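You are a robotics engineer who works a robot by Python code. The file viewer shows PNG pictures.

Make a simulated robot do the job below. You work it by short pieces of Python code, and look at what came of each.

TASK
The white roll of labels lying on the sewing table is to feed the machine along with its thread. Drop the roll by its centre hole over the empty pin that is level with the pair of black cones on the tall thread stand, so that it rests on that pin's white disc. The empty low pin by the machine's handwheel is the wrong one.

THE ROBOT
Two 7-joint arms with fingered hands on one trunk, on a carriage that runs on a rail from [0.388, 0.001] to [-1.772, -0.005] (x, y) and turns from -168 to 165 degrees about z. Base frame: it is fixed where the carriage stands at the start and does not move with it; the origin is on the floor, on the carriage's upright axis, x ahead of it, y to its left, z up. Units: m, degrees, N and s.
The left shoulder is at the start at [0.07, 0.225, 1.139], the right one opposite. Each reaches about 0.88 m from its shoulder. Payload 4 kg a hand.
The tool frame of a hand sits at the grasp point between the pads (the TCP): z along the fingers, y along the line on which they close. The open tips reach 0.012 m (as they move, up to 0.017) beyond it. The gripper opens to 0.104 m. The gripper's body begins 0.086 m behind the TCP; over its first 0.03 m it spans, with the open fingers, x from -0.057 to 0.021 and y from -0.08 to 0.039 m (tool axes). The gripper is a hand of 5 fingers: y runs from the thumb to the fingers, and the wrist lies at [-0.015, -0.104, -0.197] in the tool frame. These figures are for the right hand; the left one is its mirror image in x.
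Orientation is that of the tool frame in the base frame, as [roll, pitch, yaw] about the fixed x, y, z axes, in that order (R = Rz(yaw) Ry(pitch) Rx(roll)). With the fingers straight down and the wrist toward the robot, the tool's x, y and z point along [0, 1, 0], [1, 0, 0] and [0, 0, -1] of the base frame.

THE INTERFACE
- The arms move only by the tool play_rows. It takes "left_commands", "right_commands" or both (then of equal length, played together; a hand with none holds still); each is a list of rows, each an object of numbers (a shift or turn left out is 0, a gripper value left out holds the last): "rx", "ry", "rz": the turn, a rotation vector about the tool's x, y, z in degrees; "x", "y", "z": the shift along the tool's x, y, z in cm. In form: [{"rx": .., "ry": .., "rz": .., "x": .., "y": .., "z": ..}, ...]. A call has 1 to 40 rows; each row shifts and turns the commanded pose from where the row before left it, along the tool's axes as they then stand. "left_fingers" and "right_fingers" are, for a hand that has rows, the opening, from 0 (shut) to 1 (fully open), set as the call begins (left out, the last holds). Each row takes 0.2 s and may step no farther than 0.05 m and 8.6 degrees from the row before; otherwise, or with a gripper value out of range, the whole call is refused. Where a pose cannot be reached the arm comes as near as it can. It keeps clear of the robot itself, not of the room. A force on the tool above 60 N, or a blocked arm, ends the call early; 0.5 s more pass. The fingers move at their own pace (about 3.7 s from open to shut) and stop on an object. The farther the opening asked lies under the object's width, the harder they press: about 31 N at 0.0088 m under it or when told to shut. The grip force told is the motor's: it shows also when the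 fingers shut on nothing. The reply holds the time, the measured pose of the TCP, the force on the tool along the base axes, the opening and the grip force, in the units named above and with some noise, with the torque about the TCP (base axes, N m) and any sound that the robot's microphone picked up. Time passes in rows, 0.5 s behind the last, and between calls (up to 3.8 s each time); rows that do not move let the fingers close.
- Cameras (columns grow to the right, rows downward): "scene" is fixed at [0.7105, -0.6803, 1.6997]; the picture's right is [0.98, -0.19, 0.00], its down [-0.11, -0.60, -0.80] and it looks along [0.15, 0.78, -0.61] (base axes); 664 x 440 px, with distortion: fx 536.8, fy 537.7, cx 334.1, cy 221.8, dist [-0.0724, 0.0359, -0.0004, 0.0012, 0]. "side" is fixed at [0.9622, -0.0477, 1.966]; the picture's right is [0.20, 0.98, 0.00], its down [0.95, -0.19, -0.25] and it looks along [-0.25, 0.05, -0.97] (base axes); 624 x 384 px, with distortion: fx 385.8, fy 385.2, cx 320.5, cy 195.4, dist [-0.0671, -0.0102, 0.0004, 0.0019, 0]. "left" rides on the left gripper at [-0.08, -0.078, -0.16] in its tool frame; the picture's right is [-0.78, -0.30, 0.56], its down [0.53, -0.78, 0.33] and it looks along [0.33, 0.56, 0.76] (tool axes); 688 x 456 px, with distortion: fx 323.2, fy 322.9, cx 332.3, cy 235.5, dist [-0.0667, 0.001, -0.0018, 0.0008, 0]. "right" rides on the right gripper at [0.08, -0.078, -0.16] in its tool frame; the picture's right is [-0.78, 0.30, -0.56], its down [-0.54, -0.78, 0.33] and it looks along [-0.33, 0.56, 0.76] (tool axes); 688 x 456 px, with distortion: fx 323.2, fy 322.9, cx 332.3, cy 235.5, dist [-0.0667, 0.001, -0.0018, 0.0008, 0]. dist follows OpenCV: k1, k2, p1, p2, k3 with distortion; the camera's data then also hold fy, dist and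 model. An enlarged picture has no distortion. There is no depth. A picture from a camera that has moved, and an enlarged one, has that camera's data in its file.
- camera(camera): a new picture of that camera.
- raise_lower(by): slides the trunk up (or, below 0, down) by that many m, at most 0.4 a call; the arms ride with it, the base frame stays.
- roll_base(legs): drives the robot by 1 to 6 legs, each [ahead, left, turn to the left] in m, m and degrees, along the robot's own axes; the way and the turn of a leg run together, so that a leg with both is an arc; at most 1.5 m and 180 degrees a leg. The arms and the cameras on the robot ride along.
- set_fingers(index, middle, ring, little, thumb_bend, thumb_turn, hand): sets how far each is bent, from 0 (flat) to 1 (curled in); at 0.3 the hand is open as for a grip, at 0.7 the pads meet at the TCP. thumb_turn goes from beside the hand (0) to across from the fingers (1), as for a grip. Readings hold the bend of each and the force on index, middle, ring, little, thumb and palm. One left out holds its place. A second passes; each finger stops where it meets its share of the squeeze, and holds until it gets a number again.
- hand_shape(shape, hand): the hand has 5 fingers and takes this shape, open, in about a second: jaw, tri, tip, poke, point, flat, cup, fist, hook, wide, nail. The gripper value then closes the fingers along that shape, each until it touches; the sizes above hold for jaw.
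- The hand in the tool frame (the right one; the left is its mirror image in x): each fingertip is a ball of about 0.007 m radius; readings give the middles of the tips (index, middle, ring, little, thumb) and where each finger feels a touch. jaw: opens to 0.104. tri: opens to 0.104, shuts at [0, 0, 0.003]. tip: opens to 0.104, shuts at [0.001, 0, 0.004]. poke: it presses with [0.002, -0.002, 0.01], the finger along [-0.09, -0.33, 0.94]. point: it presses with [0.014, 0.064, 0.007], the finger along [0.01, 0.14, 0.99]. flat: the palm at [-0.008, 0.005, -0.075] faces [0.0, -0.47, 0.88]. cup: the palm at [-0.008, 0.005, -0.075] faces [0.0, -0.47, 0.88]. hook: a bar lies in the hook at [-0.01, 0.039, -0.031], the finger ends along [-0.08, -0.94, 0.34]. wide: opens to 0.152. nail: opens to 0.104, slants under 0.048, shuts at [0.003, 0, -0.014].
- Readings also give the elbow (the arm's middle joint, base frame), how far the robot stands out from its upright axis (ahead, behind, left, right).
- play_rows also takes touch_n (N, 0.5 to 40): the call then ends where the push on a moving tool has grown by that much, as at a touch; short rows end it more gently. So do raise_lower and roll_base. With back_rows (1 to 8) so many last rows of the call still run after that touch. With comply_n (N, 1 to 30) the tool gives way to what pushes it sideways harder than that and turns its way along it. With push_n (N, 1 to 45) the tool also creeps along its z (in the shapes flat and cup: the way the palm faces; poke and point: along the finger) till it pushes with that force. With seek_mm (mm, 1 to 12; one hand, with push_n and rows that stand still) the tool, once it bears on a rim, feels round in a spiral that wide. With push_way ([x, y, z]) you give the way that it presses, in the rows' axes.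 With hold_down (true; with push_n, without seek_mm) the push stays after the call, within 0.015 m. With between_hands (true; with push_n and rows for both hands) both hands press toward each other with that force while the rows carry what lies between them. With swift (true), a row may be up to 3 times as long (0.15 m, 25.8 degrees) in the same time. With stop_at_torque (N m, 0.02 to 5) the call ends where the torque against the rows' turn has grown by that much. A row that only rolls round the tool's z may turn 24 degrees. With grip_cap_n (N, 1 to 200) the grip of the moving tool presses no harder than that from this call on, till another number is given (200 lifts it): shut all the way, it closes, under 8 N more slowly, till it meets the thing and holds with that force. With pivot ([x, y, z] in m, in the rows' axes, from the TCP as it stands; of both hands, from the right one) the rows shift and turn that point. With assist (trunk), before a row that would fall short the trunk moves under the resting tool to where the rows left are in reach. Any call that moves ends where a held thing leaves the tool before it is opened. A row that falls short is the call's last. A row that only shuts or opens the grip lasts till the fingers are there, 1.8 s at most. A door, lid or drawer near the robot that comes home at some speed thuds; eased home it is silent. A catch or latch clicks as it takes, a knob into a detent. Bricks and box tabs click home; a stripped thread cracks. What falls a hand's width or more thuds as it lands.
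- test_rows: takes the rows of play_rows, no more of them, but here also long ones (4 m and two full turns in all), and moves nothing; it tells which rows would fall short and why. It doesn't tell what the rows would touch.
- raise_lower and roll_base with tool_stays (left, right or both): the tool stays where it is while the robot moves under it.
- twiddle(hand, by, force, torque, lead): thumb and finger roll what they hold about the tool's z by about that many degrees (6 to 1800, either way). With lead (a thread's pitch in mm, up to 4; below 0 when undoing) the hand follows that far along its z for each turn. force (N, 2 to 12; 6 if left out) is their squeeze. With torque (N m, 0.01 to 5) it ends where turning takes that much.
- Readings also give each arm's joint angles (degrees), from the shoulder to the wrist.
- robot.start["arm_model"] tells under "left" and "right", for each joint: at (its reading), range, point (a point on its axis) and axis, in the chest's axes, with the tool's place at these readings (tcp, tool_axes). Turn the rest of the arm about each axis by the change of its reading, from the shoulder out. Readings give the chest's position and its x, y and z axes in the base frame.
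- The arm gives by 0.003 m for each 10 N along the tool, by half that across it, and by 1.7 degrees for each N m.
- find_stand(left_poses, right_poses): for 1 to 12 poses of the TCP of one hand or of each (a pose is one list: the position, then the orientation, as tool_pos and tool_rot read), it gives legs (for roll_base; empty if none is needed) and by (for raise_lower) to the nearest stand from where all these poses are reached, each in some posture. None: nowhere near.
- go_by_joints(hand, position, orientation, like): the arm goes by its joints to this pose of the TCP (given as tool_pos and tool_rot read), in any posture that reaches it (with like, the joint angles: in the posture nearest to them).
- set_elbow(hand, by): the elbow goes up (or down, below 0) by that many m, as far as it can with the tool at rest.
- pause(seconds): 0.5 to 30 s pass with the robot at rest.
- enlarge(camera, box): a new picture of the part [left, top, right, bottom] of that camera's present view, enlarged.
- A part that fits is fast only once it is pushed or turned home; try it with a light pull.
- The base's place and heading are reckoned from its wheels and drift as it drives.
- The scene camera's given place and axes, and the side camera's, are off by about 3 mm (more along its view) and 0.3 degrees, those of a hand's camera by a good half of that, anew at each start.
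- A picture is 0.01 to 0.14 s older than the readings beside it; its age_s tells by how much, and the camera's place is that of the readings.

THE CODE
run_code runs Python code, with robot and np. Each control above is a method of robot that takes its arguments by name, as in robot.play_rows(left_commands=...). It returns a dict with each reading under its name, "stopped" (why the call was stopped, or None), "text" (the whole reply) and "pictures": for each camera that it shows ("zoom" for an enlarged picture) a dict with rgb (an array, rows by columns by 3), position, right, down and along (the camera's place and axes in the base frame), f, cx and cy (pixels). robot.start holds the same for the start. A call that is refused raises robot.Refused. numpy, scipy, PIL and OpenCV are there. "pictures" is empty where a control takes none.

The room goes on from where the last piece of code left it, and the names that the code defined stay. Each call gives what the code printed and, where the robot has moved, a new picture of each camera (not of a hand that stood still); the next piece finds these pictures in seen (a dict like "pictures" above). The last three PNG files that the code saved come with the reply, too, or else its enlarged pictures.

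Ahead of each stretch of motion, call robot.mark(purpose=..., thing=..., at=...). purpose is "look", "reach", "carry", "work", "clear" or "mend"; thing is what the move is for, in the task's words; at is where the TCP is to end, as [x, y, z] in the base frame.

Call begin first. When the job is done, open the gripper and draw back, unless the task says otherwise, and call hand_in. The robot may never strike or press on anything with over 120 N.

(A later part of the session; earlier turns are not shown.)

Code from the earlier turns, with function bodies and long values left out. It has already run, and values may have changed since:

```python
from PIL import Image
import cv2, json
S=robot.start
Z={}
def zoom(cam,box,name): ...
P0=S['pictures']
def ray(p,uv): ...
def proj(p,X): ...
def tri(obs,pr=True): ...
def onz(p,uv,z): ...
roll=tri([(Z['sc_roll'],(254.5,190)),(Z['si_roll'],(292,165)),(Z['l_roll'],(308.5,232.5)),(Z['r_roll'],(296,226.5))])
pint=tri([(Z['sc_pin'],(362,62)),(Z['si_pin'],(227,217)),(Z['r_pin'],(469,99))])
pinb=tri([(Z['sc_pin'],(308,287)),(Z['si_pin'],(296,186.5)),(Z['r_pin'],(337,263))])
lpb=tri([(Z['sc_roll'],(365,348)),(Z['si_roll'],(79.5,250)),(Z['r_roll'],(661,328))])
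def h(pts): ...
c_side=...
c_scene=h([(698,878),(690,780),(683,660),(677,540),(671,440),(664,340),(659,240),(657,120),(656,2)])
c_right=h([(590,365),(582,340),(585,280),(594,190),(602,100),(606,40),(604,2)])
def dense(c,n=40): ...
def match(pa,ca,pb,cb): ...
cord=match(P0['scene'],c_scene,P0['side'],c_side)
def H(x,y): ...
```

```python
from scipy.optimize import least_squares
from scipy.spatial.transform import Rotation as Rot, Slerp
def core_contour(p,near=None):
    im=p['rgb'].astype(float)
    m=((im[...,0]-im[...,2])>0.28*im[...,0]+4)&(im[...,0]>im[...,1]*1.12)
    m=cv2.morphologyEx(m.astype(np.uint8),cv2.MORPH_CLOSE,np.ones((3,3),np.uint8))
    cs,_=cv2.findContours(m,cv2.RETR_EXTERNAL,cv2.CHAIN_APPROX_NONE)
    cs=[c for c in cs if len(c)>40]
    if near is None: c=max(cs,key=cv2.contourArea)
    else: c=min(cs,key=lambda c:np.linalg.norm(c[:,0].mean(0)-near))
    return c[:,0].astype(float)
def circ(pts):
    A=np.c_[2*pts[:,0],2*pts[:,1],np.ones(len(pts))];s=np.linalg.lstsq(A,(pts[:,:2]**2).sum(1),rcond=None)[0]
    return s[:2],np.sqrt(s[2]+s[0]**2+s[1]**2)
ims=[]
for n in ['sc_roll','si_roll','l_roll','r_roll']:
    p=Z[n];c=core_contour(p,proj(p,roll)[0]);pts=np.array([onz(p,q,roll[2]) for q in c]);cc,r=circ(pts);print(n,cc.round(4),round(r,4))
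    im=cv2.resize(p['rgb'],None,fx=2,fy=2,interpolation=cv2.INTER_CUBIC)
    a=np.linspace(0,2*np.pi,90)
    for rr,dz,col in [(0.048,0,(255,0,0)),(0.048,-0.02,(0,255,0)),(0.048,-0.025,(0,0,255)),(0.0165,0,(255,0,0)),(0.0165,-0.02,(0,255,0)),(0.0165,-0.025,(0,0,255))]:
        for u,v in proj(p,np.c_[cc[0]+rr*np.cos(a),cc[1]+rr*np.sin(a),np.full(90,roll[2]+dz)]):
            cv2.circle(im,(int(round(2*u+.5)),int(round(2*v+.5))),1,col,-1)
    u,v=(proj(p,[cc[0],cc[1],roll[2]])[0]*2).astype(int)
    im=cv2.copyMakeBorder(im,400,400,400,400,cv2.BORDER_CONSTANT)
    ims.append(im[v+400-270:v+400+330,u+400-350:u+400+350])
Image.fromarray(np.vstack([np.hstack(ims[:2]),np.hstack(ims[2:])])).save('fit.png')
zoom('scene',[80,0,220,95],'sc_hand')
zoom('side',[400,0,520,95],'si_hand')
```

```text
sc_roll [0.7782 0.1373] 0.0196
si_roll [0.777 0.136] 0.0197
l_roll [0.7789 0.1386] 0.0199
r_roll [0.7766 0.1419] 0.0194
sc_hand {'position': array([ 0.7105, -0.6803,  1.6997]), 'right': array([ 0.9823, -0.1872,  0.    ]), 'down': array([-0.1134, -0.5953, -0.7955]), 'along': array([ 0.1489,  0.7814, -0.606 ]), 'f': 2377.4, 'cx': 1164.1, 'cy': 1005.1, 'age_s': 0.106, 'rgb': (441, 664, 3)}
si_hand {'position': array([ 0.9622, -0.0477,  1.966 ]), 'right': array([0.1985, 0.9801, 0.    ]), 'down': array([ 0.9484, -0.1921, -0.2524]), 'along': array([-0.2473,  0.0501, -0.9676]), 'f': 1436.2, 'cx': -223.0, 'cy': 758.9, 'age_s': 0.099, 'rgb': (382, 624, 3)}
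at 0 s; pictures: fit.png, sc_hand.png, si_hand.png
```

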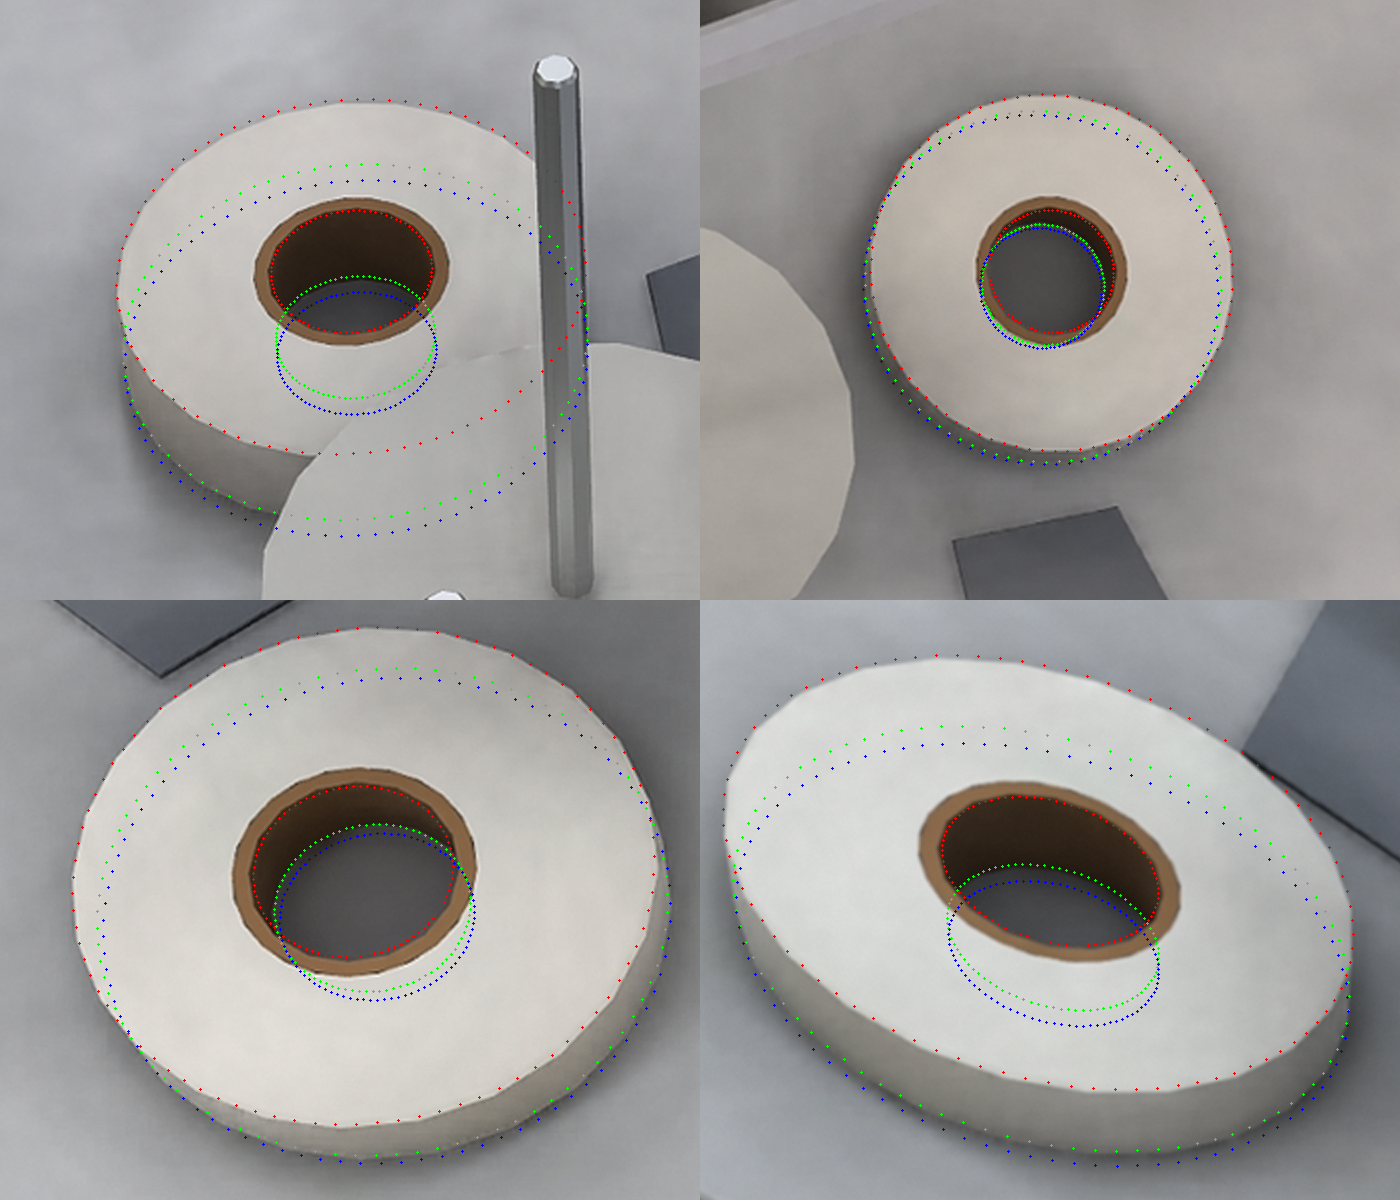

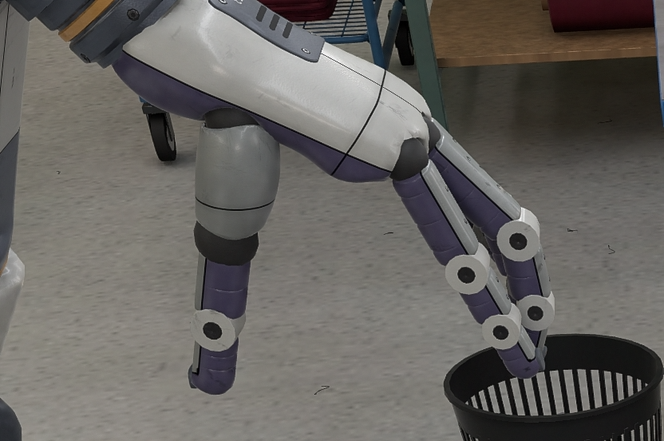

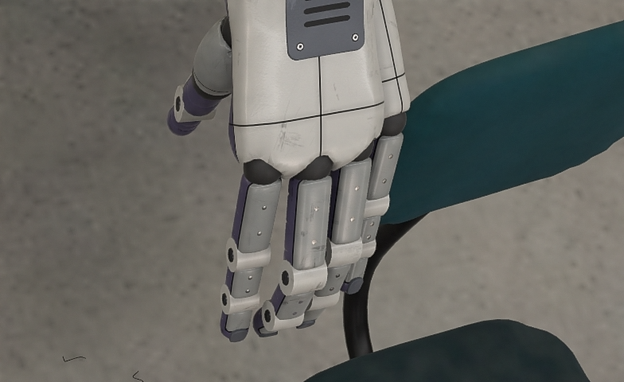

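```python
def pose(r,hand='left'):
    return np.array(r[hand+'_tool_pos']),Rot.from_euler('xyz',r[hand+'_tool_rot'],degrees=True).as_matrix()
p0,R0=pose(S)
def T(X): return (R0.T@(X-p0)).round(4)
for n,a,b,c in [('idx PIP side',(466,275),(231,256),H(603,404)),('idx DIP side',(501,332),(225,299),H(639,424)),('thumb IP side',(212,331),(179,104),H(738,766))]:
    print(n,T(tri([(Z['sc_hand'],a),(Z['si_hand'],b),(P0['left'],c)])), T(tri([(Z['sc_hand'],a),(Z['si_hand'],b)],False)))
print('mid PIP',T(tri([(Z['sc_hand'],(518,241)),(Z['si_hand'],(285,279))])))
print('mid DIP',T(tri([(Z['sc_hand'],(535,313)),(Z['si_hand'],(267,319))])))
print('palm seam low',T(tri([(Z['sc_hand'],(347,153)),(Z['si_hand'],(233,125)),(P0['left'],H(503,418))])))
tips=np.array(S['left_fingertips'])@R0.T+p0
print(proj(Z['sc_hand'],tips).round(),proj(Z['si_hand'],tips).round(),(proj(P0['left'],tips)*2).round())
AM=S['arm_model']['left']
q_at=np.array(AM['at']);PT=np.array(AM['point']);AX=np.array(AM['axis']);AX/=np.linalg.norm(AX,axis=1)[:,None];RNG=np.array(AM['range'])
def fk(q):
    R=np.eye(3);t=np.zeros(3);pts=[]
    for i in range(7):
        pts.append(R@PT[i]+t)
        Ri=Rot.from_rotvec(AX[i]*np.radians(q[i]-q_at[i])).as_matrix()
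        t=t+R@(PT[i]-Ri@PT[i]);R=R@Ri
    return R@np.array(AM['tcp'])+t,R@np.array(AM['tool_axes']).T,np.array(pts)
print(fk(q_at))
Rd=np.array([[0,1,0],[1,0,0],[0,0,-1.]]).T
def ori(yaw,tilt,pitch=0):
    # tilt: left hand leans to its little-finger side
    return Rot.from_euler('z',yaw,degrees=True).as_matrix()@Rot.from_euler('y',-pitch,degrees=True).as_matrix()@Rot.from_euler('x',-tilt,degrees=True).as_matrix()@Rd
def eul(R): return Rot.from_matrix(R).as_euler('xyz',degrees=True).round(2).tolist()
print(ori(0,20)@np.array([0.015,-0.104,-0.197]))
r=robot.find_stand(left_poses=[[0.778,0.135,0.783]+eul(ori(0,20)),[1.0,-0.235,1.24]+eul(ori(-50,22)),[1.0,-0.235,1.09]+eul(ori(-50,25))]);print(r['text'])
r=robot.find_stand(left_poses=[[0.778,0.135,0.783]+eul(ori(0,20))]);print(r['text'])
r=robot.find_stand(left_poses=[[0.778,0.135,0.783]+eul(ori(20,20))]);print(r['text'])
```

```text
[0.616  0.2395 1.3751] [0.0017, 0.001, 0.0017]
idx PIP side [-0.0175  0.0462 -0.0351] [-0.0173  0.0454 -0.0337]
[0.6241 0.2424 1.3505] [0.0015, 0.0014, 0.0013]
idx DIP side [-0.0146  0.0543 -0.0105] [-0.0153  0.0541 -0.0101]
[0.5175 0.247  1.3565] [0.0013, 0.0013, 0.0006]
thumb IP side [-0.01   -0.0524 -0.0163] [-0.0106 -0.0523 -0.0164]
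[0.6349 0.2583 1.379 ] [0.0009, 0.0009]
mid PIP [ 0.0013  0.065  -0.039 ]
[0.6372 0.2591 1.3497] [0.0004, 0.0004]
mid DIP [ 0.0021  0.0674 -0.0097]
[0.5818 0.2354 1.424 ] [0.0018, 0.0014, 0.0019]
palm seam low [-0.0216  0.0118 -0.0839]
[[512. 353.]
 [521. 339.]
 [521. 313.]
 [507. 255.]
 [205. 366.]] [[237. 318.]
 [271. 318.]
 [308. 308.]
 [349. 276.]
 [186. 117.]] [[643. 447.]
 [607. 469.]
 [565. 489.]
 [500. 500.]
 [751. 804.]]
(array([0.5697, 0.2568, 0.2012]), array([[-1.e-04,  1.e+00, -2.e-04],
       [ 1.e+00,  1.e-04, -2.e-04],
       [-2.e-04, -2.e-04, -1.e+00]]), array([[0.07  , 0.155 , 0.    ],
       [0.07  , 0.225 , 0.    ],
       [0.1475, 0.2805, 0.0362],
       [0.3311, 0.3966, 0.1355],
       [0.3832, 0.3667, 0.2208],
       [0.4653, 0.2718, 0.3985],
       [0.4984, 0.2718, 0.3546]]))
[-0.104       0.08147336  0.17998914]
legs: [[0.3722, 0.0011, 0.0], [0.0, 0.0, -30.0]]
by: 0.2
legs: [[0.1472, 0.0004, 0.0]]
by: 0.0
legs: [[0.0722, 0.0002, 0.0]]
by: -0.1
at 0 s; pictures: scene, side
```

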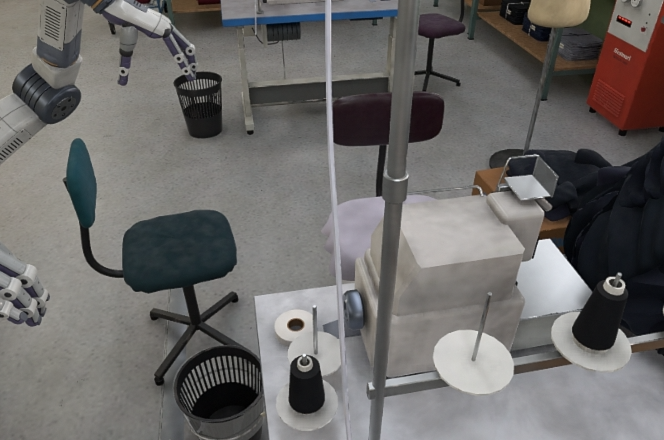

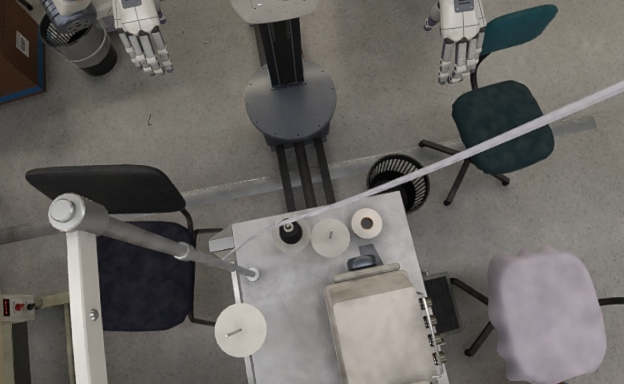

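```python
def rodr(a,th):
    K=np.array([[0,-a[2],a[1]],[a[2],0,-a[0]],[-a[1],a[0],0]]);return np.eye(3)+np.sin(th)*K+(1-np.cos(th))*K@K
TCP0=np.array(AM['tcp']);TA=np.array(AM['tool_axes']).T
def fkj(q):
    R=np.eye(3);t=np.zeros(3);pts=[];axs=[]
    for i in range(7):
        pts.append(R@PT[i]+t);axs.append(R@AX[i])
        Ri=rodr(AX[i],np.radians(q[i]-q_at[i]))
        t=t+R@(PT[i]-Ri@PT[i]);R=R@Ri
    p=R@TCP0+t;pts=np.array(pts);axs=np.array(axs)
    return p,R@TA,pts,np.r_[np.cross(axs,p-pts).T,axs.T]
def chest(st): # x, heading, z
    return np.array([st[0],0.0,st[2]]),rodr([0,0,1],np.radians(st[1]))
def ik(p,R,st,q0,it=60):
    c,Rc=chest(st);pl=Rc.T@(p-c);Rl=Rc.T@R;q=np.array(q0,float)
    for _ in range(it):
        pp,RR,pts,J=fkj(q)
        e=np.r_[pl-pp,0.3*Rot.from_matrix(Rl@RR.T).as_rotvec()];J=J.copy();J[3:]*=0.3
        if np.linalg.norm(e)<2e-4:break
        dq=J.T@np.linalg.solve(J@J.T+1e-4*np.eye(6),e)
        lim=((q<=RNG[:,0]+1e-6)&(dq<0))|((q>=RNG[:,1]-1e-6)&(dq>0))
        if lim.any():
            J[:,lim]=0;dq=J.T@np.linalg.solve(J@J.T+1e-4*np.eye(6),e)
        dq=np.degrees(dq);dq*=min(1,15/max(abs(dq).max(),1e-9))
        q=np.clip(q+dq,RNG[:,0],RNG[:,1])
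    return q,np.linalg.norm(e)
def selfmotion(p,R,st,q,step=6,n=40):
    out=[q]
    for sg in (1,-1):
        qq=q.copy();prev=None
        for k in range(n):
            nv=np.linalg.svd(fkj(qq)[3])[2][-1]
            if prev is None: nv=nv*np.sign(nv[2])*sg
            elif nv@prev<0: nv=-nv
            prev=nv;qn=qq+nv*step
            if (qn<RNG[:,0]).any() or (qn>RNG[:,1]).any():break
            qq,e=ik(p,R,st,qn)
            if e>1e-3:break
            out=out+[qq] if sg>0 else [qq]+out
    return out
CORD=dense(np.vstack([[0.823,-0.291,0.914],cord,[0.858,0.16,1.66],[0.875,0.18,1.75]]),8)
POLE=np.linspace([0.86,-0.2345,0.77],[0.86,-0.2345,1.69],90)
BAR=np.linspace([0.86,-0.2345,1.66],[1.4,-0.2345,1.66],50)
LPIN=np.linspace([0.805,0.015,0.77],[0.805,0.015,0.969],20)
LCONE=np.linspace([0.771,-0.095,0.83],[0.771,-0.095,0.94],12)
CONE=np.linspace([1.19,-0.233,1.07],[1.19,-0.233,1.18],12)
aa=np.linspace(0,2*np.pi,40);LDISC=np.c_[0.805+0.058*np.cos(aa),0.015+0.058*np.sin(aa),np.full(40,0.828)]
OBS={'cord':(CORD,0.005),'pole':(POLE,0.016),'bar':(BAR,0.02),'lpin':(LPIN,0.004),'lcone':(LCONE,0.035),'cone':(CONE,0.035),'ldisc':(LDISC,0.003)}
BOX={'mach':([0.97,-0.04,0.76],[1.3,0.21,1.075]),'mach2':([0.905,-0.05,0.76],[1.0,0.2,1.0]),'wheel':([0.877,0.045,0.85],[0.92,0.135,0.94]),'head':([1.17,0.04,1.0],[1.3,0.22,1.17])}
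def spheres(q,st):
    c,Rc=chest(st);p,R,pts,_=fkj(q);pts=pts@Rc.T+c;p=Rc@p+c;R=Rc@R
    s=[(x,0.055,'up') for x in np.linspace(pts[1],pts[3],7)]+[(pts[3],0.08,'elb')]+[(x,0.048,'fore') for x in np.linspace(pts[4],pts[5],8)]+[(pts[5],0.06,'wr'),(pts[6],0.045,'fl')]
    for x,r,n in [((-0.08,-0.078,-0.16),0.03,'cam'),((0.015,-0.04,-0.125),0.04,'h'),((0.015,0.01,-0.095),0.04,'h'),((0,-0.05,-0.05),0.018,'th'),((0,-0.06,-0.005),0.012,'th'),((0,0.055,-0.04),0.018,'f'),((0.04,0.05,-0.04),0.018,'f'),((0.0,0.06,-0.005),0.014,'f'),((0.035,0.06,-0.008),0.014,'f')]:
        s.append((p+R@np.array(x),r,n))
    return s,pts
def clear(q,st):
    s,pts=spheres(q,st);C=np.array([a[0] for a in s]);rr=np.array([a[1] for a in s]);out={}
    for k,(P,r) in OBS.items():
        d=np.linalg.norm(C[:,None]-P[None],axis=2).min(1)-rr-r;i=d.argmin();out[k]=(round(float(d[i]),3),s[i][2])
    for k,(lo,hi) in BOX.items():
        d=np.linalg.norm(C-np.clip(C,lo,hi),axis=1)-rr;i=d.argmin();out[k]=(round(float(d[i]),3),s[i][2])
    return out,pts
def worst(o,n=2): return sorted([(v[0],k,v[1]) for k,v in o.items()])[:n]
for st in [(0.38,-30,1.139),(0.38,-30,1.24),(0.38,-45,1.139),(0.38,-15,1.24)]:
  for yaw in (-30,-55,-80):
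    p=np.array([1.0,-0.235,1.235]);R=ori(yaw,22)
    q,e=ik(p,R,st,q_at,200)
    print(st,yaw,'err',round(e,4))
    if e<1e-3:
        L=selfmotion(p,R,st,q)
        for qq in [L[i] for i in np.unique(np.linspace(0,len(L)-1,5).astype(int))]:
            o,pts=clear(qq,st);print('   ',qq.round(),pts[3].round(2),worst(o))
```

```text
(0.38, -30, 1.139) -30 err 0.0002
    [ 148.   19. -144.   73.  148.  -46.   33.] [0.76 0.15 1.41] [(-0.032, 'cord', 'fore'), (0.024, 'pole', 'cam')]
    [ 133.   30. -113.   73.  115.  -60.   48.] [0.83 0.18 1.34] [(0.017, 'cord', 'fore'), (0.024, 'pole', 'cam')]
    [112.  31. -76.  73.  88. -79.  52.] [0.87 0.16 1.26] [(0.024, 'pole', 'cam'), (0.047, 'cord', 'fore')]
    [ 93.  21. -40.  73.  61. -99.  47.] [0.89 0.1  1.17] [(0.024, 'pole', 'cam'), (0.049, 'mach', 'elb')]
    [  84.    1.   -7.   73.   25. -115.   29.] [ 0.85 -0.01  1.13] [(0.024, 'pole', 'cam'), (0.038, 'cord', 'fore')]
(0.38, -30, 1.139) -55 err 0.0
    [ 138.   21. -136.   59.  161.  -59.   -1.] [0.81 0.14 1.37] [(0.014, 'cord', 'fore'), (0.054, 'pole', 'cam')]
    [ 125.   28. -106.   59.  131.  -67.   12.] [0.85 0.16 1.31] [(0.054, 'pole', 'cam'), (0.055, 'cord', 'fore')]
    [107.  27. -69.  59. 100. -82.  20.] [0.88 0.13 1.24] [(0.054, 'pole', 'cam'), (0.081, 'cord', 'fore')]
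    [  93.   17.  -32.   59.   70. -100.   18.] [0.88 0.07 1.18] [(0.054, 'pole', 'cam'), (0.055, 'mach', 'elb')]
    [  89.    0.    0.   59.   35. -114.    6.] [ 0.85 -0.01  1.15] [(0.054, 'pole', 'cam'), (0.058, 'cord', 'elb')]
(0.38, -30, 1.139) -80 err 0.0
    [ 123.   15. -120.   32.  160.  -85.  -25.] [0.84 0.08 1.31] [(0.021, 'cord', 'elb'), (0.089, 'pole', 'cam')]
    [115.  17. -90.  32. 133. -90. -18.] [0.85 0.08 1.28] [(0.042, 'cord', 'elb'), (0.089, 'pole', 'cam')]
    [106.  15. -56.  32. 101. -98. -14.] [0.86 0.06 1.24] [(0.054, 'cord', 'elb'), (0.089, 'pole', 'cam')]
    [ 101.    8.  -23.   32.   69. -107.  -15.] [0.86 0.03 1.22] [(0.046, 'cord', 'elb'), (0.089, 'pole', 'cam')]
    [ 100.   -1.    9.   32.   36. -115.  -21.] [ 0.84 -0.01  1.22] [(0.018, 'cord', 'elb'), (0.089, 'pole', 'cam')]
(0.38, -30, 1.24) -30 err 0.0
    [ 143.   23. -145.   86.  135.  -33.   43.] [0.79 0.16 1.48] [(-0.033, 'cord', 'fore'), (0.024, 'pole', 'cam')]
    [ 124.   36. -111.   86.  101.  -52.   58.] [0.86 0.2  1.39] [(0.024, 'pole', 'cam'), (0.027, 'cord', 'fore')]
    [ 94.  35. -66.  86.  74. -78.  57.] [0.89 0.17 1.27] [(0.024, 'pole', 'cam'), (0.054, 'cord', 'fore')]
    [  73.   16.  -25.   86.   44. -103.   42.] [0.87 0.07 1.16] [(0.024, 'pole', 'cam'), (0.049, 'mach', 'elb')]
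    [  69.  -11.    8.   86.    4. -115.   14.] [ 0.8  -0.05  1.14] [(0.001, 'cord', 'fore'), (0.024, 'pole', 'cam')]
(0.38, -30, 1.24) -55 err 0.0001
    [ 135.   25. -141.   73.  162.  -44.   -4.] [0.82 0.16 1.45] [(0.005, 'cord', 'fore'), (0.054, 'pole', 'cam')]
    [ 120.   34. -110.   73.  127.  -54.   14.] [0.86 0.18 1.38] [(0.054, 'pole', 'cam'), (0.056, 'cord', 'fore')]
    [ 96.  34. -70.  73.  96. -73.  23.] [0.89 0.17 1.28] [(0.054, 'pole', 'cam'), (0.085, 'cord', 'fore')]
    [ 78.  20. -30.  73.  66. -96.  19.] [0.88 0.09 1.19] [(0.054, 'pole', 'cam'), (0.064, 'mach', 'elb')]
    [  73.   -2.    4.   73.   30. -114.    3.] [ 0.83 -0.02  1.16] [(0.045, 'cord', 'fore'), (0.054, 'pole', 'cam')]
(0.38, -30, 1.24) -80 err 0.0
    [ 121.   23. -126.   52.  162.  -69.  -28.] [0.85 0.12 1.39] [(0.01, 'cord', 'elb'), (0.089, 'pole', 'cam')]
    [108.  27. -94.  52. 132. -76. -17.] [0.88 0.13 1.34] [(0.055, 'cord', 'elb'), (0.089, 'pole', 'cam')]
    [ 94.  24. -60.  52. 104. -88. -10.] [0.89 0.11 1.27] [(0.077, 'cord', 'elb'), (0.089, 'pole', 'cam')]
    [  84.   14.  -28.   52.   76. -102.  -10.] [0.88 0.06 1.22] [(0.071, 'cord', 'elb'), (0.089, 'pole', 'cam')]
    [  81.    1.    2.   52.   44. -115.  -18.] [ 0.85 -0.    1.21] [(0.029, 'cord', 'elb'), (0.089, 'pole', 'cam')]
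(0.38, -45, 1.139) -30 err 0.0001
    [ 158.   42. -145.   87.  124.  -53.   49.] [0.82 0.18 1.38] [(0.01, 'cord', 'fore'), (0.024, 'pole', 'cam')]
    [ 142.   51. -117.   87.  105.  -67.   56.] [0.87 0.19 1.31] [(0.024, 'pole', 'cam'), (0.043, 'cord', 'fore')]
    [118.  54. -82.  87.  89. -82.  58.] [0.91 0.16 1.24] [(0.024, 'pole', 'cam'), (0.061, 'cord', 'fore')]
    [ 99.  49. -52.  87.  75. -96.  56.] [0.93 0.12 1.19] [(0.024, 'pole', 'cam'), (0.04, 'mach', 'elb')]
    [  84.   34.  -21.   87.   52. -114.   47.] [0.92 0.04 1.13] [(-0.009, 'mach', 'elb'), (0.024, 'pole', 'cam')]
(0.38, -45, 1.139) -55 err 0.0001
    [ 152.   41. -146.   76.  149.  -57.    8.] [0.84 0.17 1.36] [(0.039, 'cord', 'fore'), (0.054, 'pole', 'cam')]
    [ 136.   51. -114.   76.  124.  -68.   20.] [0.88 0.17 1.3 ] [(0.054, 'pole', 'cam'), (0.078, 'cord', 'fore')]
    [114.  52. -79.  76. 104. -81.  26.] [0.91 0.15 1.23] [(0.054, 'pole', 'cam'), (0.089, 'cone', 'f')]
    [ 95.  45. -44.  76.  85. -97.  28.] [0.93 0.1  1.17] [(0.028, 'mach', 'elb'), (0.054, 'pole', 'cam')]
    [  84.   29.  -13.   76.   60. -115.   22.] [0.92 0.01 1.13] [(-0.004, 'mach', 'elb'), (0.048, 'mach2', 'elb')]
(0.38, -45, 1.139) -80 err 0.0
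    [ 141.   38. -139.   58.  163.  -76.  -22.] [0.86 0.12 1.34] [(0.036, 'cord', 'elb'), (0.089, 'pole', 'cam')]
    [ 130.   44. -114.   58.  143.  -80.  -13.] [0.89 0.12 1.3 ] [(0.073, 'cord', 'elb'), (0.089, 'pole', 'cam')]
    [115.  45. -83.  58. 122. -89.  -5.] [0.91 0.11 1.25] [(0.089, 'pole', 'cam'), (0.1, 'cord', 'elb')]
    [ 101.   41.  -52.   58.  101. -100.   -1.] [0.92 0.08 1.2 ] [(0.056, 'mach', 'elb'), (0.089, 'pole', 'cam')]
    [  92.   31.  -23.   58.   78. -113.   -1.] [0.92 0.02 1.17] [(0.026, 'mach', 'elb'), (0.086, 'mach2', 'elb')]
(0.38, -15, 1.24) -30 err 0.0
    [ 136.    1. -143.   68.  161.  -34.   23.] [0.74 0.13 1.47] [(-0.037, 'cord', 'fore'), (0.024, 'pole', 'cam')]
    [ 122.   12. -114.   68.  118.  -46.   44.] [0.8  0.17 1.41] [(-0.009, 'cord', 'fore'), (0.024, 'pole', 'cam')]
    [101.  14. -77.  68.  84. -68.  49.] [0.84 0.17 1.31] [(0.024, 'pole', 'cam'), (0.03, 'cord', 'fore')]
    [ 82.   2. -39.  68.  51. -90.  40.] [0.83 0.11 1.21] [(0.024, 'pole', 'cam'), (0.034, 'cord', 'fore')]
    [  74.  -21.   -2.   68.   11. -103.   18.] [0.77 0.   1.17] [(-0.003, 'cord', 'fore'), (0.024, 'pole', 'cam')]
(0.38, -15, 1.24) -55 err 0.0
    [ 122.    5. -127.   51.  162.  -53.   -8.] [0.79 0.14 1.41] [(-0.007, 'cord', 'fore'), (0.054, 'pole', 'cam')]
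    [109.  10. -95.  51. 125. -62.   6.] [0.82 0.15 1.35] [(0.036, 'cord', 'fore'), (0.054, 'pole', 'cam')]
    [ 94.   7. -60.  51.  90. -77.  11.] [0.84 0.13 1.28] [(0.054, 'pole', 'cam'), (0.057, 'cord', 'fore')]
    [ 84.  -5. -25.  51.  56. -93.   7.] [0.82 0.08 1.22] [(0.048, 'cord', 'fore'), (0.054, 'pole', 'cam')]
    [  82.  -22.   12.   51.   17. -104.   -8.] [ 0.78 -0.    1.21] [(0.004, 'cord', 'fore'), (0.054, 'pole', 'cam')]
(0.38, -15, 1.24) -80 err 0.008
at 0 s; pictures: none, as the robot has not moved
```

```python
from scipy.interpolate import CubicSpline, PchipInterpolator
def path(ps,Rs,n,ease=True):
    ps=np.array(ps,float);d=np.r_[0,np.cumsum(np.linalg.norm(np.diff(ps,axis=0),axis=1)+1e-6)];d/=d[-1]
    f=PchipInterpolator(d,ps) if len(ps)>2 else (lambda s:ps[0]+np.outer(s,ps[1]-ps[0]))
    sl=Slerp(d,Rot.from_matrix(np.array(Rs)))
    if ease:
        t=(np.arange(n)+0.5)/n;v=np.minimum(1,np.minimum(t,1-t)/0.22);v=np.sin(v*np.pi/2);s=np.cumsum(v)/v.sum()
    else: s=np.arange(1,n+1)/n
    s=np.clip(s,0,1)
    return list(zip(f(s),sl(s).as_matrix()))
def rows(p,R,pth):
    out=[]
    for pn,Rn in pth:
        d=R.T@(pn-p)*100;w=np.degrees(Rot.from_matrix(R.T@Rn).as_rotvec())
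        out.append(dict(x=float(d[0]),y=float(d[1]),z=float(d[2]),rx=float(w[0]),ry=float(w[1]),rz=float(w[2])));p,R=pn,Rn
    return out
def sim(q,items,every=4):
    for i,(p,R,st) in enumerate(items):
        q,e=ik(p,R,st,q);o,pts=clear(q,st)
        if i%every==every-1 or i==len(items)-1 or e>1e-3: print(np.round(p,3),np.round(st,2),q.round(),'el',pts[3].round(2),round(e,4),worst(o))
    return q
st1=(0.2,0,1.139);st2=(0.38,-45,1.139)
pa=p0+[0.2,0,0];Rg=ori(15,21,2)
print((Rg@np.array([0,-0.055,0])),(Rg@np.array([0,0.055,0])))
q=sim(q_at,[(p,R,st1) for p,R in path([pa,[0.778,0.135,0.87],[0.778,0.135,0.786]],[R0,Rg,Rg],20)]);print()
pm=np.array([0.89,0.10,1.15]);Rm=ori(-25,21,2)
q=sim(q,[(p,R,st1) for p,R in path([[0.778,0.135,0.786],[0.778,0.135,0.86],[0.80,0.13,1.03],pm],[Rg,Rg,ori(-5,21,2),Rm],16)]);print()
q=sim(q,[(pm,Rm,tuple(np.array(st1)+(np.array(st2)-st1)*s)) for s in np.linspace(0,1,12)]);print()
Rp=ori(-67,23,2)
q=sim(q,[(p,R,st2) for p,R in path([pm,[0.985,-0.06,1.225],[1.0,-0.235,1.25]],[Rm,ori(-50,22,2),Rp],16)],2);print()
q=sim(q,[(p,R,st2) for p,R in path([[1.0,-0.235,1.25],[1.0,-0.235,1.095]],[Rp,ori(-67,29,2)],8)]);print()
# right hand during the second drive
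for s in np.linspace(0,1,6):
    c,Rc=chest(np.array(st1)+(np.array(st2)-st1)*s);print((Rc@np.array([0.505,-0.24,0.2])+c).round(3))
print('bin',tri([(P0['side'],H(797,368)),(P0['left'],H(965,767))]))
```

```text
[-0.05309356 -0.01422638 -0.00191947] [0.05309356 0.01422638 0.00191947]
[0.772 0.221 1.263] [0.2  0.   1.14] [ 104.   37.  -50.   87.   69. -111.   43.] el [0.54 0.42 1.22] 0.0 [(0.143, 'cord', 'cam'), (0.224, 'mach', 'f')]
[0.775 0.175 1.133] [0.2  0.   1.14] [  86.   41.  -52.  105.   63. -101.   61.] el [0.54 0.44 1.13] 0.0 [(0.136, 'mach', 'f'), (0.142, 'mach2', 'f')]
[0.777 0.145 1.001] [0.2  0.   1.14] [ 70.  44. -57. 115.  50. -88.  74.] el [0.51 0.45 1.06] 0.0 [(0.056, 'mach2', 'f'), (0.069, 'wheel', 'f')]
[0.778 0.135 0.868] [0.2  0.   1.14] [ 53.  45. -62. 114.  33. -72.  85.] el [0.48 0.45 1.  ] 0.0 [(0.031, 'wheel', 'f'), (0.056, 'mach2', 'f')]
[0.778 0.135 0.786] [0.2  0.   1.14] [ 46.  44. -65. 108.  24. -63.  87.] el [0.46 0.45 0.96] 0.0001 [(0.045, 'wheel', 'f'), (0.056, 'mach2', 'f')]

[0.778 0.135 0.867] [0.2  0.   1.14] [ 53.  46. -62. 114.  33. -71.  84.] el [0.48 0.46 1.  ] 0.0 [(0.031, 'wheel', 'f'), (0.055, 'mach2', 'f')]
[0.791 0.132 0.987] [0.2  0.   1.14] [ 67.  46. -57. 110.  57. -73.  64.] el [0.5  0.46 1.05] 0.0 [(0.04, 'mach2', 'f'), (0.046, 'wheel', 'f')]
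[0.831 0.12  1.09 ] [0.2  0.   1.14] [ 80.  38. -53.  91.  75. -78.  39.] el [0.55 0.42 1.1 ] 0.0 [(0.059, 'mach', 'f'), (0.073, 'mach2', 'f')]
[0.89 0.1  1.15] [0.2  0.   1.14] [ 91.  24. -52.  62.  83. -81.  17.] el [0.59 0.35 1.15] 0.0 [(0.059, 'mach', 'f'), (0.099, 'cord', 'cam')]

[0.89 0.1  1.15] [  0.25 -12.27   1.14] [ 84.  50. -47.  90.  85. -85.  31.] el [0.64 0.4  1.13] 0.0 [(0.059, 'mach', 'f'), (0.099, 'cord', 'cam')]
[0.89 0.1  1.15] [  0.31 -28.64   1.14] [ 73.  86. -37. 114.  98. -80.  40.] el [0.68 0.44 1.14] 0.0001 [(0.059, 'mach', 'f'), (0.099, 'cord', 'cam')]
[0.89 0.1  1.15] [  0.38 -45.     1.14] [ 82. 129. -46. 129. 117. -72.  35.] el [0.64 0.44 1.18] 0.0 [(0.059, 'mach', 'f'), (0.099, 'cord', 'cam')]

[0.906 0.083 1.162] [  0.38 -45.     1.14] [ 79. 123. -43. 125. 116. -73.  35.] el [0.68 0.44 1.19] 0.0 [(0.069, 'mach', 'f'), (0.08, 'cord', 'cam')]
[0.938 0.043 1.185] [  0.38 -45.     1.14] [ 71. 110. -34. 116. 114. -77.  33.] el [0.75 0.4  1.19] 0.0 [(0.045, 'cord', 'cam'), (0.093, 'mach', 'f')]
[ 0.966 -0.002  1.207] [  0.38 -45.     1.14] [ 65.  89. -18. 106. 105. -91.  34.] el [0.84 0.34 1.15] 0.0 [(0.032, 'cord', 'cam'), (0.114, 'mach', 'f')]
[ 0.983 -0.05   1.223] [  0.38 -45.     1.14] [  75.   69.  -18.   98.   94. -104.   31.] el [0.9  0.24 1.12] 0.0001 [(0.011, 'mach', 'elb'), (0.047, 'cord', 'cam')]
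[ 0.991 -0.101  1.234] [  0.38 -45.     1.14] [  82.   59.  -23.   90.   90. -106.   27.] el [0.92 0.19 1.13] 0.0 [(-0.005, 'mach', 'elb'), (0.052, 'mach2', 'elb')]
[ 0.997 -0.155  1.243] [  0.38 -45.     1.14] [  87.   50.  -27.   82.   87. -106.   22.] el [0.93 0.13 1.15] 0.0 [(0.002, 'mach', 'elb'), (0.065, 'mach2', 'elb')]
[ 1.    -0.21   1.249] [  0.38 -45.     1.14] [  91.   42.  -31.   72.   84. -105.   17.] el [0.93 0.08 1.16] 0.0 [(0.016, 'mach', 'elb'), (0.081, 'mach2', 'elb')]
[ 1.    -0.235  1.25 ] [  0.38 -45.     1.14] [  93.   39.  -32.   67.   83. -104.   14.] el [0.92 0.06 1.17] 0.0001 [(0.025, 'mach', 'elb'), (0.075, 'pole', 'cam')]

[ 1.    -0.235  1.172] [  0.38 -45.     1.14] [ 79.  43. -29.  77.  86. -97.  15.] el [0.93 0.09 1.11] 0.0 [(-0.026, 'mach', 'elb'), (0.028, 'mach2', 'elb')]
[ 1.    -0.235  1.095] [  0.38 -45.     1.14] [ 66.  47. -26.  82.  88. -90.  13.] el [0.92 0.12 1.06] 0.0001 [(-0.029, 'mach', 'elb'), (-0.022, 'mach2', 'elb')]

[ 0.705 -0.24   1.339]
[ 0.697 -0.316  1.339]
[ 0.678 -0.384  1.339]
[ 0.649 -0.443  1.339]
[ 0.611 -0.491  1.339]
[ 0.567 -0.527  1.339]
[0.5435 0.4014 0.2638] [0.0009, 0.0009]
bin [0.54353339 0.40140555 0.2637911 ]
at 0 s; pictures: none, as the robot has not moved
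```

```python
r=robot.test_rows(left_commands=rows(pa,R0,path([pa,[0.778,0.135,0.87],[0.778,0.135,0.786]],[R0,Rg,Rg],24)))
print(r['text'],r.keys())
for st in [(0.38,-45,1.139),(0.38,-45,1.25),(0.38,-45,1.34),(0.38,-35,1.25),(0.38,-35,1.34),(0.33,-45,1.28)]:
  for z,tl in ((1.245,23),(1.095,29)):
    p=np.array([1.0,-0.235,z]);R=ori(-67,tl,2)
    q,e=ik(p,R,st,[110,45,-70,65,105,-85,10],200)
    print(st,z,'err',round(e,4))
    L=selfmotion(p,R,st,q)
    for qq in [L[i] for i in np.unique(np.linspace(0,len(L)-1,6).astype(int))]:
        o,pts=clear(qq,st);print('   ',qq.round(),pts[3].round(2),o['cord'],o['mach'])
```

```text
every row is in reach
left fingertips at the last pose, as now bent (base frame): [[0.636, 0.143, 0.787], [0.634, 0.158, 0.78], [0.63, 0.175, 0.778], [0.621, 0.195, 0.79], [0.522, 0.119, 0.782]] dict_keys(['stopped', 'text', 'every row is in reach', 'left fingertips at the last pose, as now bent (base frame)', 'pictures'])
(0.38, -45, 1.139) 1.245 err 0.0
    [ 149.   40. -146.   68.  161.  -64.  -10.] [0.84 0.15 1.36] (0.045, 'fore') (0.209, 'th')
    [ 138.   47. -122.   68.  140.  -69.    0.] [0.88 0.16 1.31] (0.08, 'fore') (0.176, 'elb')
    [124.  50. -96.  68. 123. -77.   8.] [0.9  0.15 1.27] (0.101, 'fore') (0.124, 'elb')
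    [109.  49. -69.  68. 108. -87.  12.] [0.92 0.13 1.22] (0.114, 'fore') (0.077, 'elb')
    [ 96.  43. -43.  68.  92. -98.  14.] [0.93 0.09 1.18] (0.12, 'fore') (0.035, 'elb')
    [  87.   30.  -15.   68.   69. -113.   12.] [0.92 0.02 1.15] (0.107, 'elb') (0.008, 'elb')
(0.38, -45, 1.139) 1.095 err 0.0001
    [ 138.   51. -145.   82.  158.  -48.  -15.] [0.88 0.18 1.29] (0.116, 'elb') (0.126, 'fl')
    [ 123.   59. -118.   82.  136.  -55.   -1.] [0.91 0.19 1.23] (0.125, 'cam') (0.092, 'elb')
    [102.  61. -87.  82. 120. -64.   7.] [0.92 0.19 1.18] (0.125, 'cam') (0.036, 'elb')
    [ 79.  56. -52.  82. 103. -76.  12.] [0.92 0.16 1.11] (0.125, 'cam') (-0.021, 'elb')
    [ 65.  44. -23.  82.  86. -92.  13.] [0.92 0.11 1.05] (0.125, 'cam') (-0.027, 'elb')
    [  61.   24.    4.   82.   60. -113.    6.] [0.89 0.01 1.01] (0.125, 'cam') (-0.029, 'fore')
(0.38, -45, 1.25) 1.245 err 0.0
    [ 144.   48. -146.   82.  154.  -50.  -11.] [0.87 0.17 1.43] (0.038, 'elb') (0.209, 'th')
    [ 129.   56. -119.   82.  131.  -58.    2.] [0.9  0.19 1.37] (0.087, 'elb') (0.209, 'th')
    [109.  59. -88.  82. 115. -68.   9.] [0.92 0.18 1.31] (0.107, 'fore') (0.163, 'elb')
    [ 88.  55. -57.  82. 101. -79.  13.] [0.93 0.15 1.25] (0.117, 'fore') (0.105, 'elb')
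    [ 73.  45. -28.  82.  84. -95.  14.] [0.92 0.1  1.19] (0.119, 'fore') (0.048, 'elb')
    [  67.   25.    0.   82.   58. -115.    7.] [0.9  0.01 1.15] (0.086, 'elb') (0.024, 'elb')
(0.38, -45, 1.25) 1.095 err 0.0001
    [ 126.   53. -145.   86.  160.  -37.  -24.] [0.9  0.17 1.36] (0.08, 'elb') (0.126, 'fl')
    [ 109.   61. -116.   86.  133.  -44.   -7.] [0.92 0.19 1.3 ] (0.125, 'cam') (0.126, 'fl')
    [ 81.  63. -77.  86. 113. -56.   3.] [0.92 0.2  1.23] (0.125, 'cam') (0.082, 'elb')
    [ 59.  56. -42.  86.  97. -69.   7.] [0.91 0.18 1.16] (0.125, 'cam') (0.022, 'elb')
    [ 46.  36.  -7.  86.  73. -92.   5.] [0.88 0.1  1.07] (0.125, 'cam') (0.005, 'fore')
    [  49.   12.   20.   86.   43. -114.   -9.] [ 0.83 -0.02  1.04] (0.093, 'elb') (0.018, 'fore')
(0.38, -45, 1.34) 1.245 err 0.0
    [ 136.   51. -146.   88.  151.  -40.  -14.] [0.89 0.18 1.49] (0.019, 'elb') (0.209, 'th')
    [ 118.   60. -116.   88.  126.  -49.    1.] [0.91 0.19 1.42] (0.074, 'elb') (0.209, 'th')
    [ 93.  62. -81.  88. 109. -61.   8.] [0.92 0.19 1.35] (0.097, 'up') (0.202, 'elb')
    [ 69.  56. -46.  88.  94. -75.  11.] [0.92 0.17 1.28] (0.109, 'up') (0.133, 'elb')
    [ 55.  40. -14.  88.  74. -94.   9.] [0.9  0.1  1.21] (0.105, 'up') (0.067, 'elb')
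    [  54.   18.   10.   88.   48. -115.   -2.] [ 0.86 -0.01  1.17] (0.052, 'elb') (0.065, 'elb')
(0.38, -45, 1.34) 1.095 err 0.0
    [ 113.   54. -140.   84.  163.  -30.  -34.] [0.92 0.16 1.41] (0.056, 'elb') (0.126, 'fl')
    [  93.   61. -109.   84.  132.  -38.  -13.] [0.92 0.19 1.34] (0.097, 'up') (0.126, 'fl')
    [ 63.  60. -66.  84. 108. -51.  -3.] [0.91 0.19 1.26] (0.125, 'cam') (0.119, 'elb')
    [ 40.  46. -24.  84.  84. -72.  -0.] [0.88 0.16 1.17] (0.125, 'cam') (0.05, 'elb')
    [ 36.  20.  10.  84.  55. -98. -10.] [0.82 0.05 1.1 ] (0.118, 'fore') (0.043, 'fore')
    [  47.   -3.   39.   84.   19. -115.  -32.] [ 0.77 -0.08  1.12] (0.02, 'elb') (0.082, 'fore')
(0.38, -35, 1.25) 1.245 err 0.0
    [ 133.   33. -138.   72.  163.  -51.  -17.] [0.85 0.16 1.44] (0.02, 'elb') (0.209, 'th')
    [ 120.   40. -113.   72.  137.  -58.   -3.] [0.88 0.18 1.38] (0.069, 'elb') (0.209, 'th')
    [104.  42. -84.  72. 116. -68.   6.] [0.9  0.17 1.32] (0.096, 'fore') (0.172, 'elb')
    [ 88.  37. -54.  72.  96. -82.  10.] [0.91 0.14 1.25] (0.107, 'fore') (0.107, 'elb')
    [ 77.  26. -26.  72.  75. -98.   8.] [0.9  0.08 1.2 ] (0.103, 'fore') (0.061, 'elb')
    [  72.    8.    1.   72.   46. -114.   -1.] [ 0.86 -0.    1.17] (0.057, 'elb') (0.062, 'elb')
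(0.38, -35, 1.25) 1.095 err 0.0
    [ 115.   39. -133.   76.  163.  -40.  -26.] [0.89 0.16 1.35] (0.074, 'elb') (0.126, 'fl')
    [ 100.   45. -105.   76.  133.  -47.   -9.] [0.9  0.19 1.29] (0.125, 'cam') (0.126, 'fl')
    [ 80.  45. -73.  76. 109. -60.   1.] [0.9  0.19 1.21] (0.125, 'cam') (0.074, 'elb')
    [ 61.  34. -35.  76.  84. -79.   3.] [0.88 0.14 1.12] (0.125, 'cam') (0.02, 'elb')
    [ 54.  16.  -6.  76.  59. -99.  -3.] [0.84 0.06 1.07] (0.125, 'cam') (0.019, 'fore')
    [  57.   -5.   23.   76.   26. -114.  -20.] [ 0.79 -0.04  1.08] (0.061, 'elb') (0.048, 'fore')
(0.38, -35, 1.34) 1.245 err 0.0
    [ 126.   36. -138.   78.  160.  -41.  -20.] [0.87 0.16 1.49] (0.0, 'elb') (0.209, 'th')
    [ 111.   44. -110.   78.  131.  -49.   -3.] [0.89 0.19 1.42] (0.059, 'elb') (0.209, 'th')
    [ 91.  45. -78.  78. 108. -63.   6.] [0.9  0.18 1.35] (0.096, 'fore') (0.2, 'elb')
    [ 72.  37. -44.  78.  86. -80.   8.] [0.9  0.15 1.27] (0.102, 'fore') (0.124, 'elb')
    [ 61.  20. -14.  78.  62. -99.   2.] [0.87 0.07 1.2 ] (0.084, 'fore') (0.083, 'elb')
    [  61.    1.   12.   78.   34. -114.  -12.] [ 0.82 -0.02  1.19] (0.019, 'elb') (0.108, 'elb')
(0.38, -35, 1.34) 1.095 err 0.0
    [ 103.   39. -130.   74.  162.  -34.  -32.] [0.9  0.16 1.39] (0.055, 'elb') (0.126, 'fl')
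    [ 84.  45. -95.  74. 125. -44. -11.] [0.9  0.18 1.31] (0.118, 'elb') (0.126, 'fl')
    [ 60.  40. -53.  74.  95. -62.  -3.] [0.88 0.17 1.22] (0.125, 'cam') (0.087, 'elb')
    [ 45.  19. -11.  74.  62. -88.  -8.] [0.83 0.09 1.13] (0.125, 'cam') (0.055, 'fore')
    [  48.   -5.   23.   74.   27. -106.  -26.] [ 0.77 -0.02  1.13] (0.059, 'fore') (0.075, 'fore')
    [  64.  -22.   60.   74.  -13. -109.  -52.] [ 0.74 -0.12  1.21] (-0.026, 'fore') (0.126, 'fl')
(0.33, -45, 1.28) 1.245 err 0.0
    [ 136.   46. -146.   71.  160.  -52.  -21.] [0.84 0.15 1.44] (0.007, 'elb') (0.209, 'th')
    [ 122.   54. -119.   71.  136.  -59.   -8.] [0.86 0.16 1.39] (0.05, 'elb') (0.209, 'th')
    [102.  56. -84.  71. 115. -69.   0.] [0.87 0.16 1.32] (0.079, 'fore') (0.187, 'elb')
    [ 84.  52. -53.  71.  98. -81.   4.] [0.88 0.13 1.27] (0.088, 'fore') (0.133, 'elb')
    [ 70.  39. -19.  71.  75. -98.   3.] [0.87 0.07 1.21] (0.085, 'fore') (0.086, 'elb')
    [  68.   21.    8.   71.   46. -114.   -7.] [ 0.84 -0.02  1.18] (0.034, 'elb') (0.088, 'elb')
(0.33, -45, 1.28) 1.095 err 0.0002
    [ 115.   52. -137.   72.  162.  -43.  -31.] [0.87 0.15 1.36] (0.052, 'elb') (0.126, 'fl')
    [  95.   58. -102.   72.  133.  -50.  -15.] [0.87 0.17 1.29] (0.109, 'elb') (0.126, 'fl')
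    [ 71.  57. -63.  72. 110. -62.  -7.] [0.87 0.17 1.22] (0.125, 'cam') (0.098, 'elb')
    [ 52.  44. -24.  72.  85. -80.  -4.] [0.85 0.13 1.14] (0.125, 'cam') (0.058, 'fore')
    [  49.   23.    8.   72.   56. -101.  -11.] [0.81 0.03 1.09] (0.112, 'fore') (0.043, 'fore')
    [  57.    5.   36.   72.   21. -114.  -29.] [ 0.77 -0.07  1.11] (0.03, 'elb') (0.074, 'fore')
at 0 s; pictures: scene, side
```

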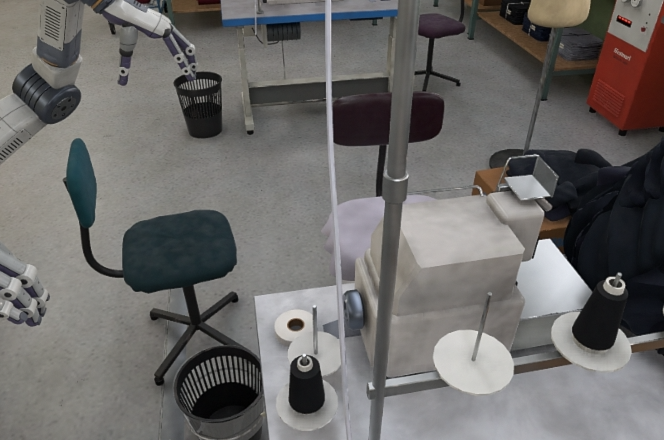

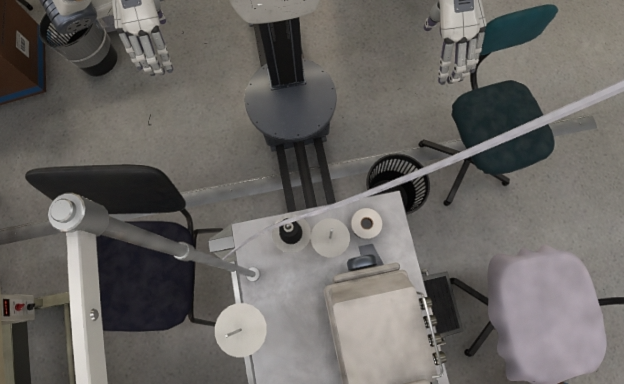

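```python
def show(r,keys=('stopped','time','left_tool_pos','left_tool_rot','left_ft_force','left_grip_width','left_gripper_force','left_bend','left_finger forces','left_fingertips','left_joint angles','left_elbow','right_tool_pos','robot x, y, heading','chest position')):
    for k in keys:
        if k in r: print(k,r[k])
    for k in r:
        if k not in S and k not in keys: print('*',k,r[k])
robot.mark(purpose='reach',thing='white roll of labels',at=[0.779,0.133,0.787])
r=robot.roll_base(legs=[[0.22,0,0]]);show(r)
if not r['stopped']:
    r=robot.hand_shape(shape='wide',hand='left');show(r)
```

```text
stopped None
time 2.3
left_tool_pos [0.7918, 0.2575, 1.3392]
left_tool_rot [-179.9, 0.0, 90.0]
left_ft_force [0.0, -0.3, -0.5]
left_grip_width 0.1037
left_gripper_force 0.2
left_bend [0.3, 0.3, 0.3, 0.3, 0.3, 0.97]
left_finger forces [0.0, 0.1, 0.1, 0.0, 0.0, 0.0]
left_fingertips [[-0.0058, 0.057, 0.0028], [0.0113, 0.0598, 0.0041], [0.0284, 0.0601, 0.0], [0.0428, 0.0574, -0.0187], [-0.0001, -0.0591, 0.0019]]
left_joint angles [115.0, 32.9, -51.9, 70.1, 68.0, -115.2, 28.8]
left_elbow [0.551, 0.3975, 1.2729]
right_tool_pos [0.6474, -0.2546, 1.3168]
robot x, y, heading [0.2238, -0.0033, -0.1]
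chest position [0.2201, 0.0016, 1.1384]
stopped None
time 3.2
left_tool_pos [0.7914, 0.2568, 1.3404]
left_tool_rot [-179.9, 0.0, 90.0]
left_ft_force [0.6, 0.2, 0.1]
left_grip_width 0.1506
left_gripper_force 0.0
left_bend [0.15, 0.18, 0.14, 0.04, 0.0, 1.0]
left_finger forces [0.1, 0.0, 0.0, 0.1, 0.0, 0.0]
left_fingertips [[-0.0063, 0.0822, -0.0133], [0.0105, 0.0811, -0.0104], [0.0277, 0.0824, -0.0152], [0.045, 0.0737, -0.0337], [0.0003, -0.0833, -0.0145]]
left_joint angles [115.0, 32.9, -51.9, 70.1, 68.0, -115.2, 28.8]
left_elbow [0.551, 0.3975, 1.2729]
right_tool_pos [0.6492, -0.2544, 1.3172]
robot x, y, heading [0.224, -0.0033, -0.1]
chest position [0.2219, 0.0011, 1.1385]
at 3 s; pictures: scene, right, left, side
```

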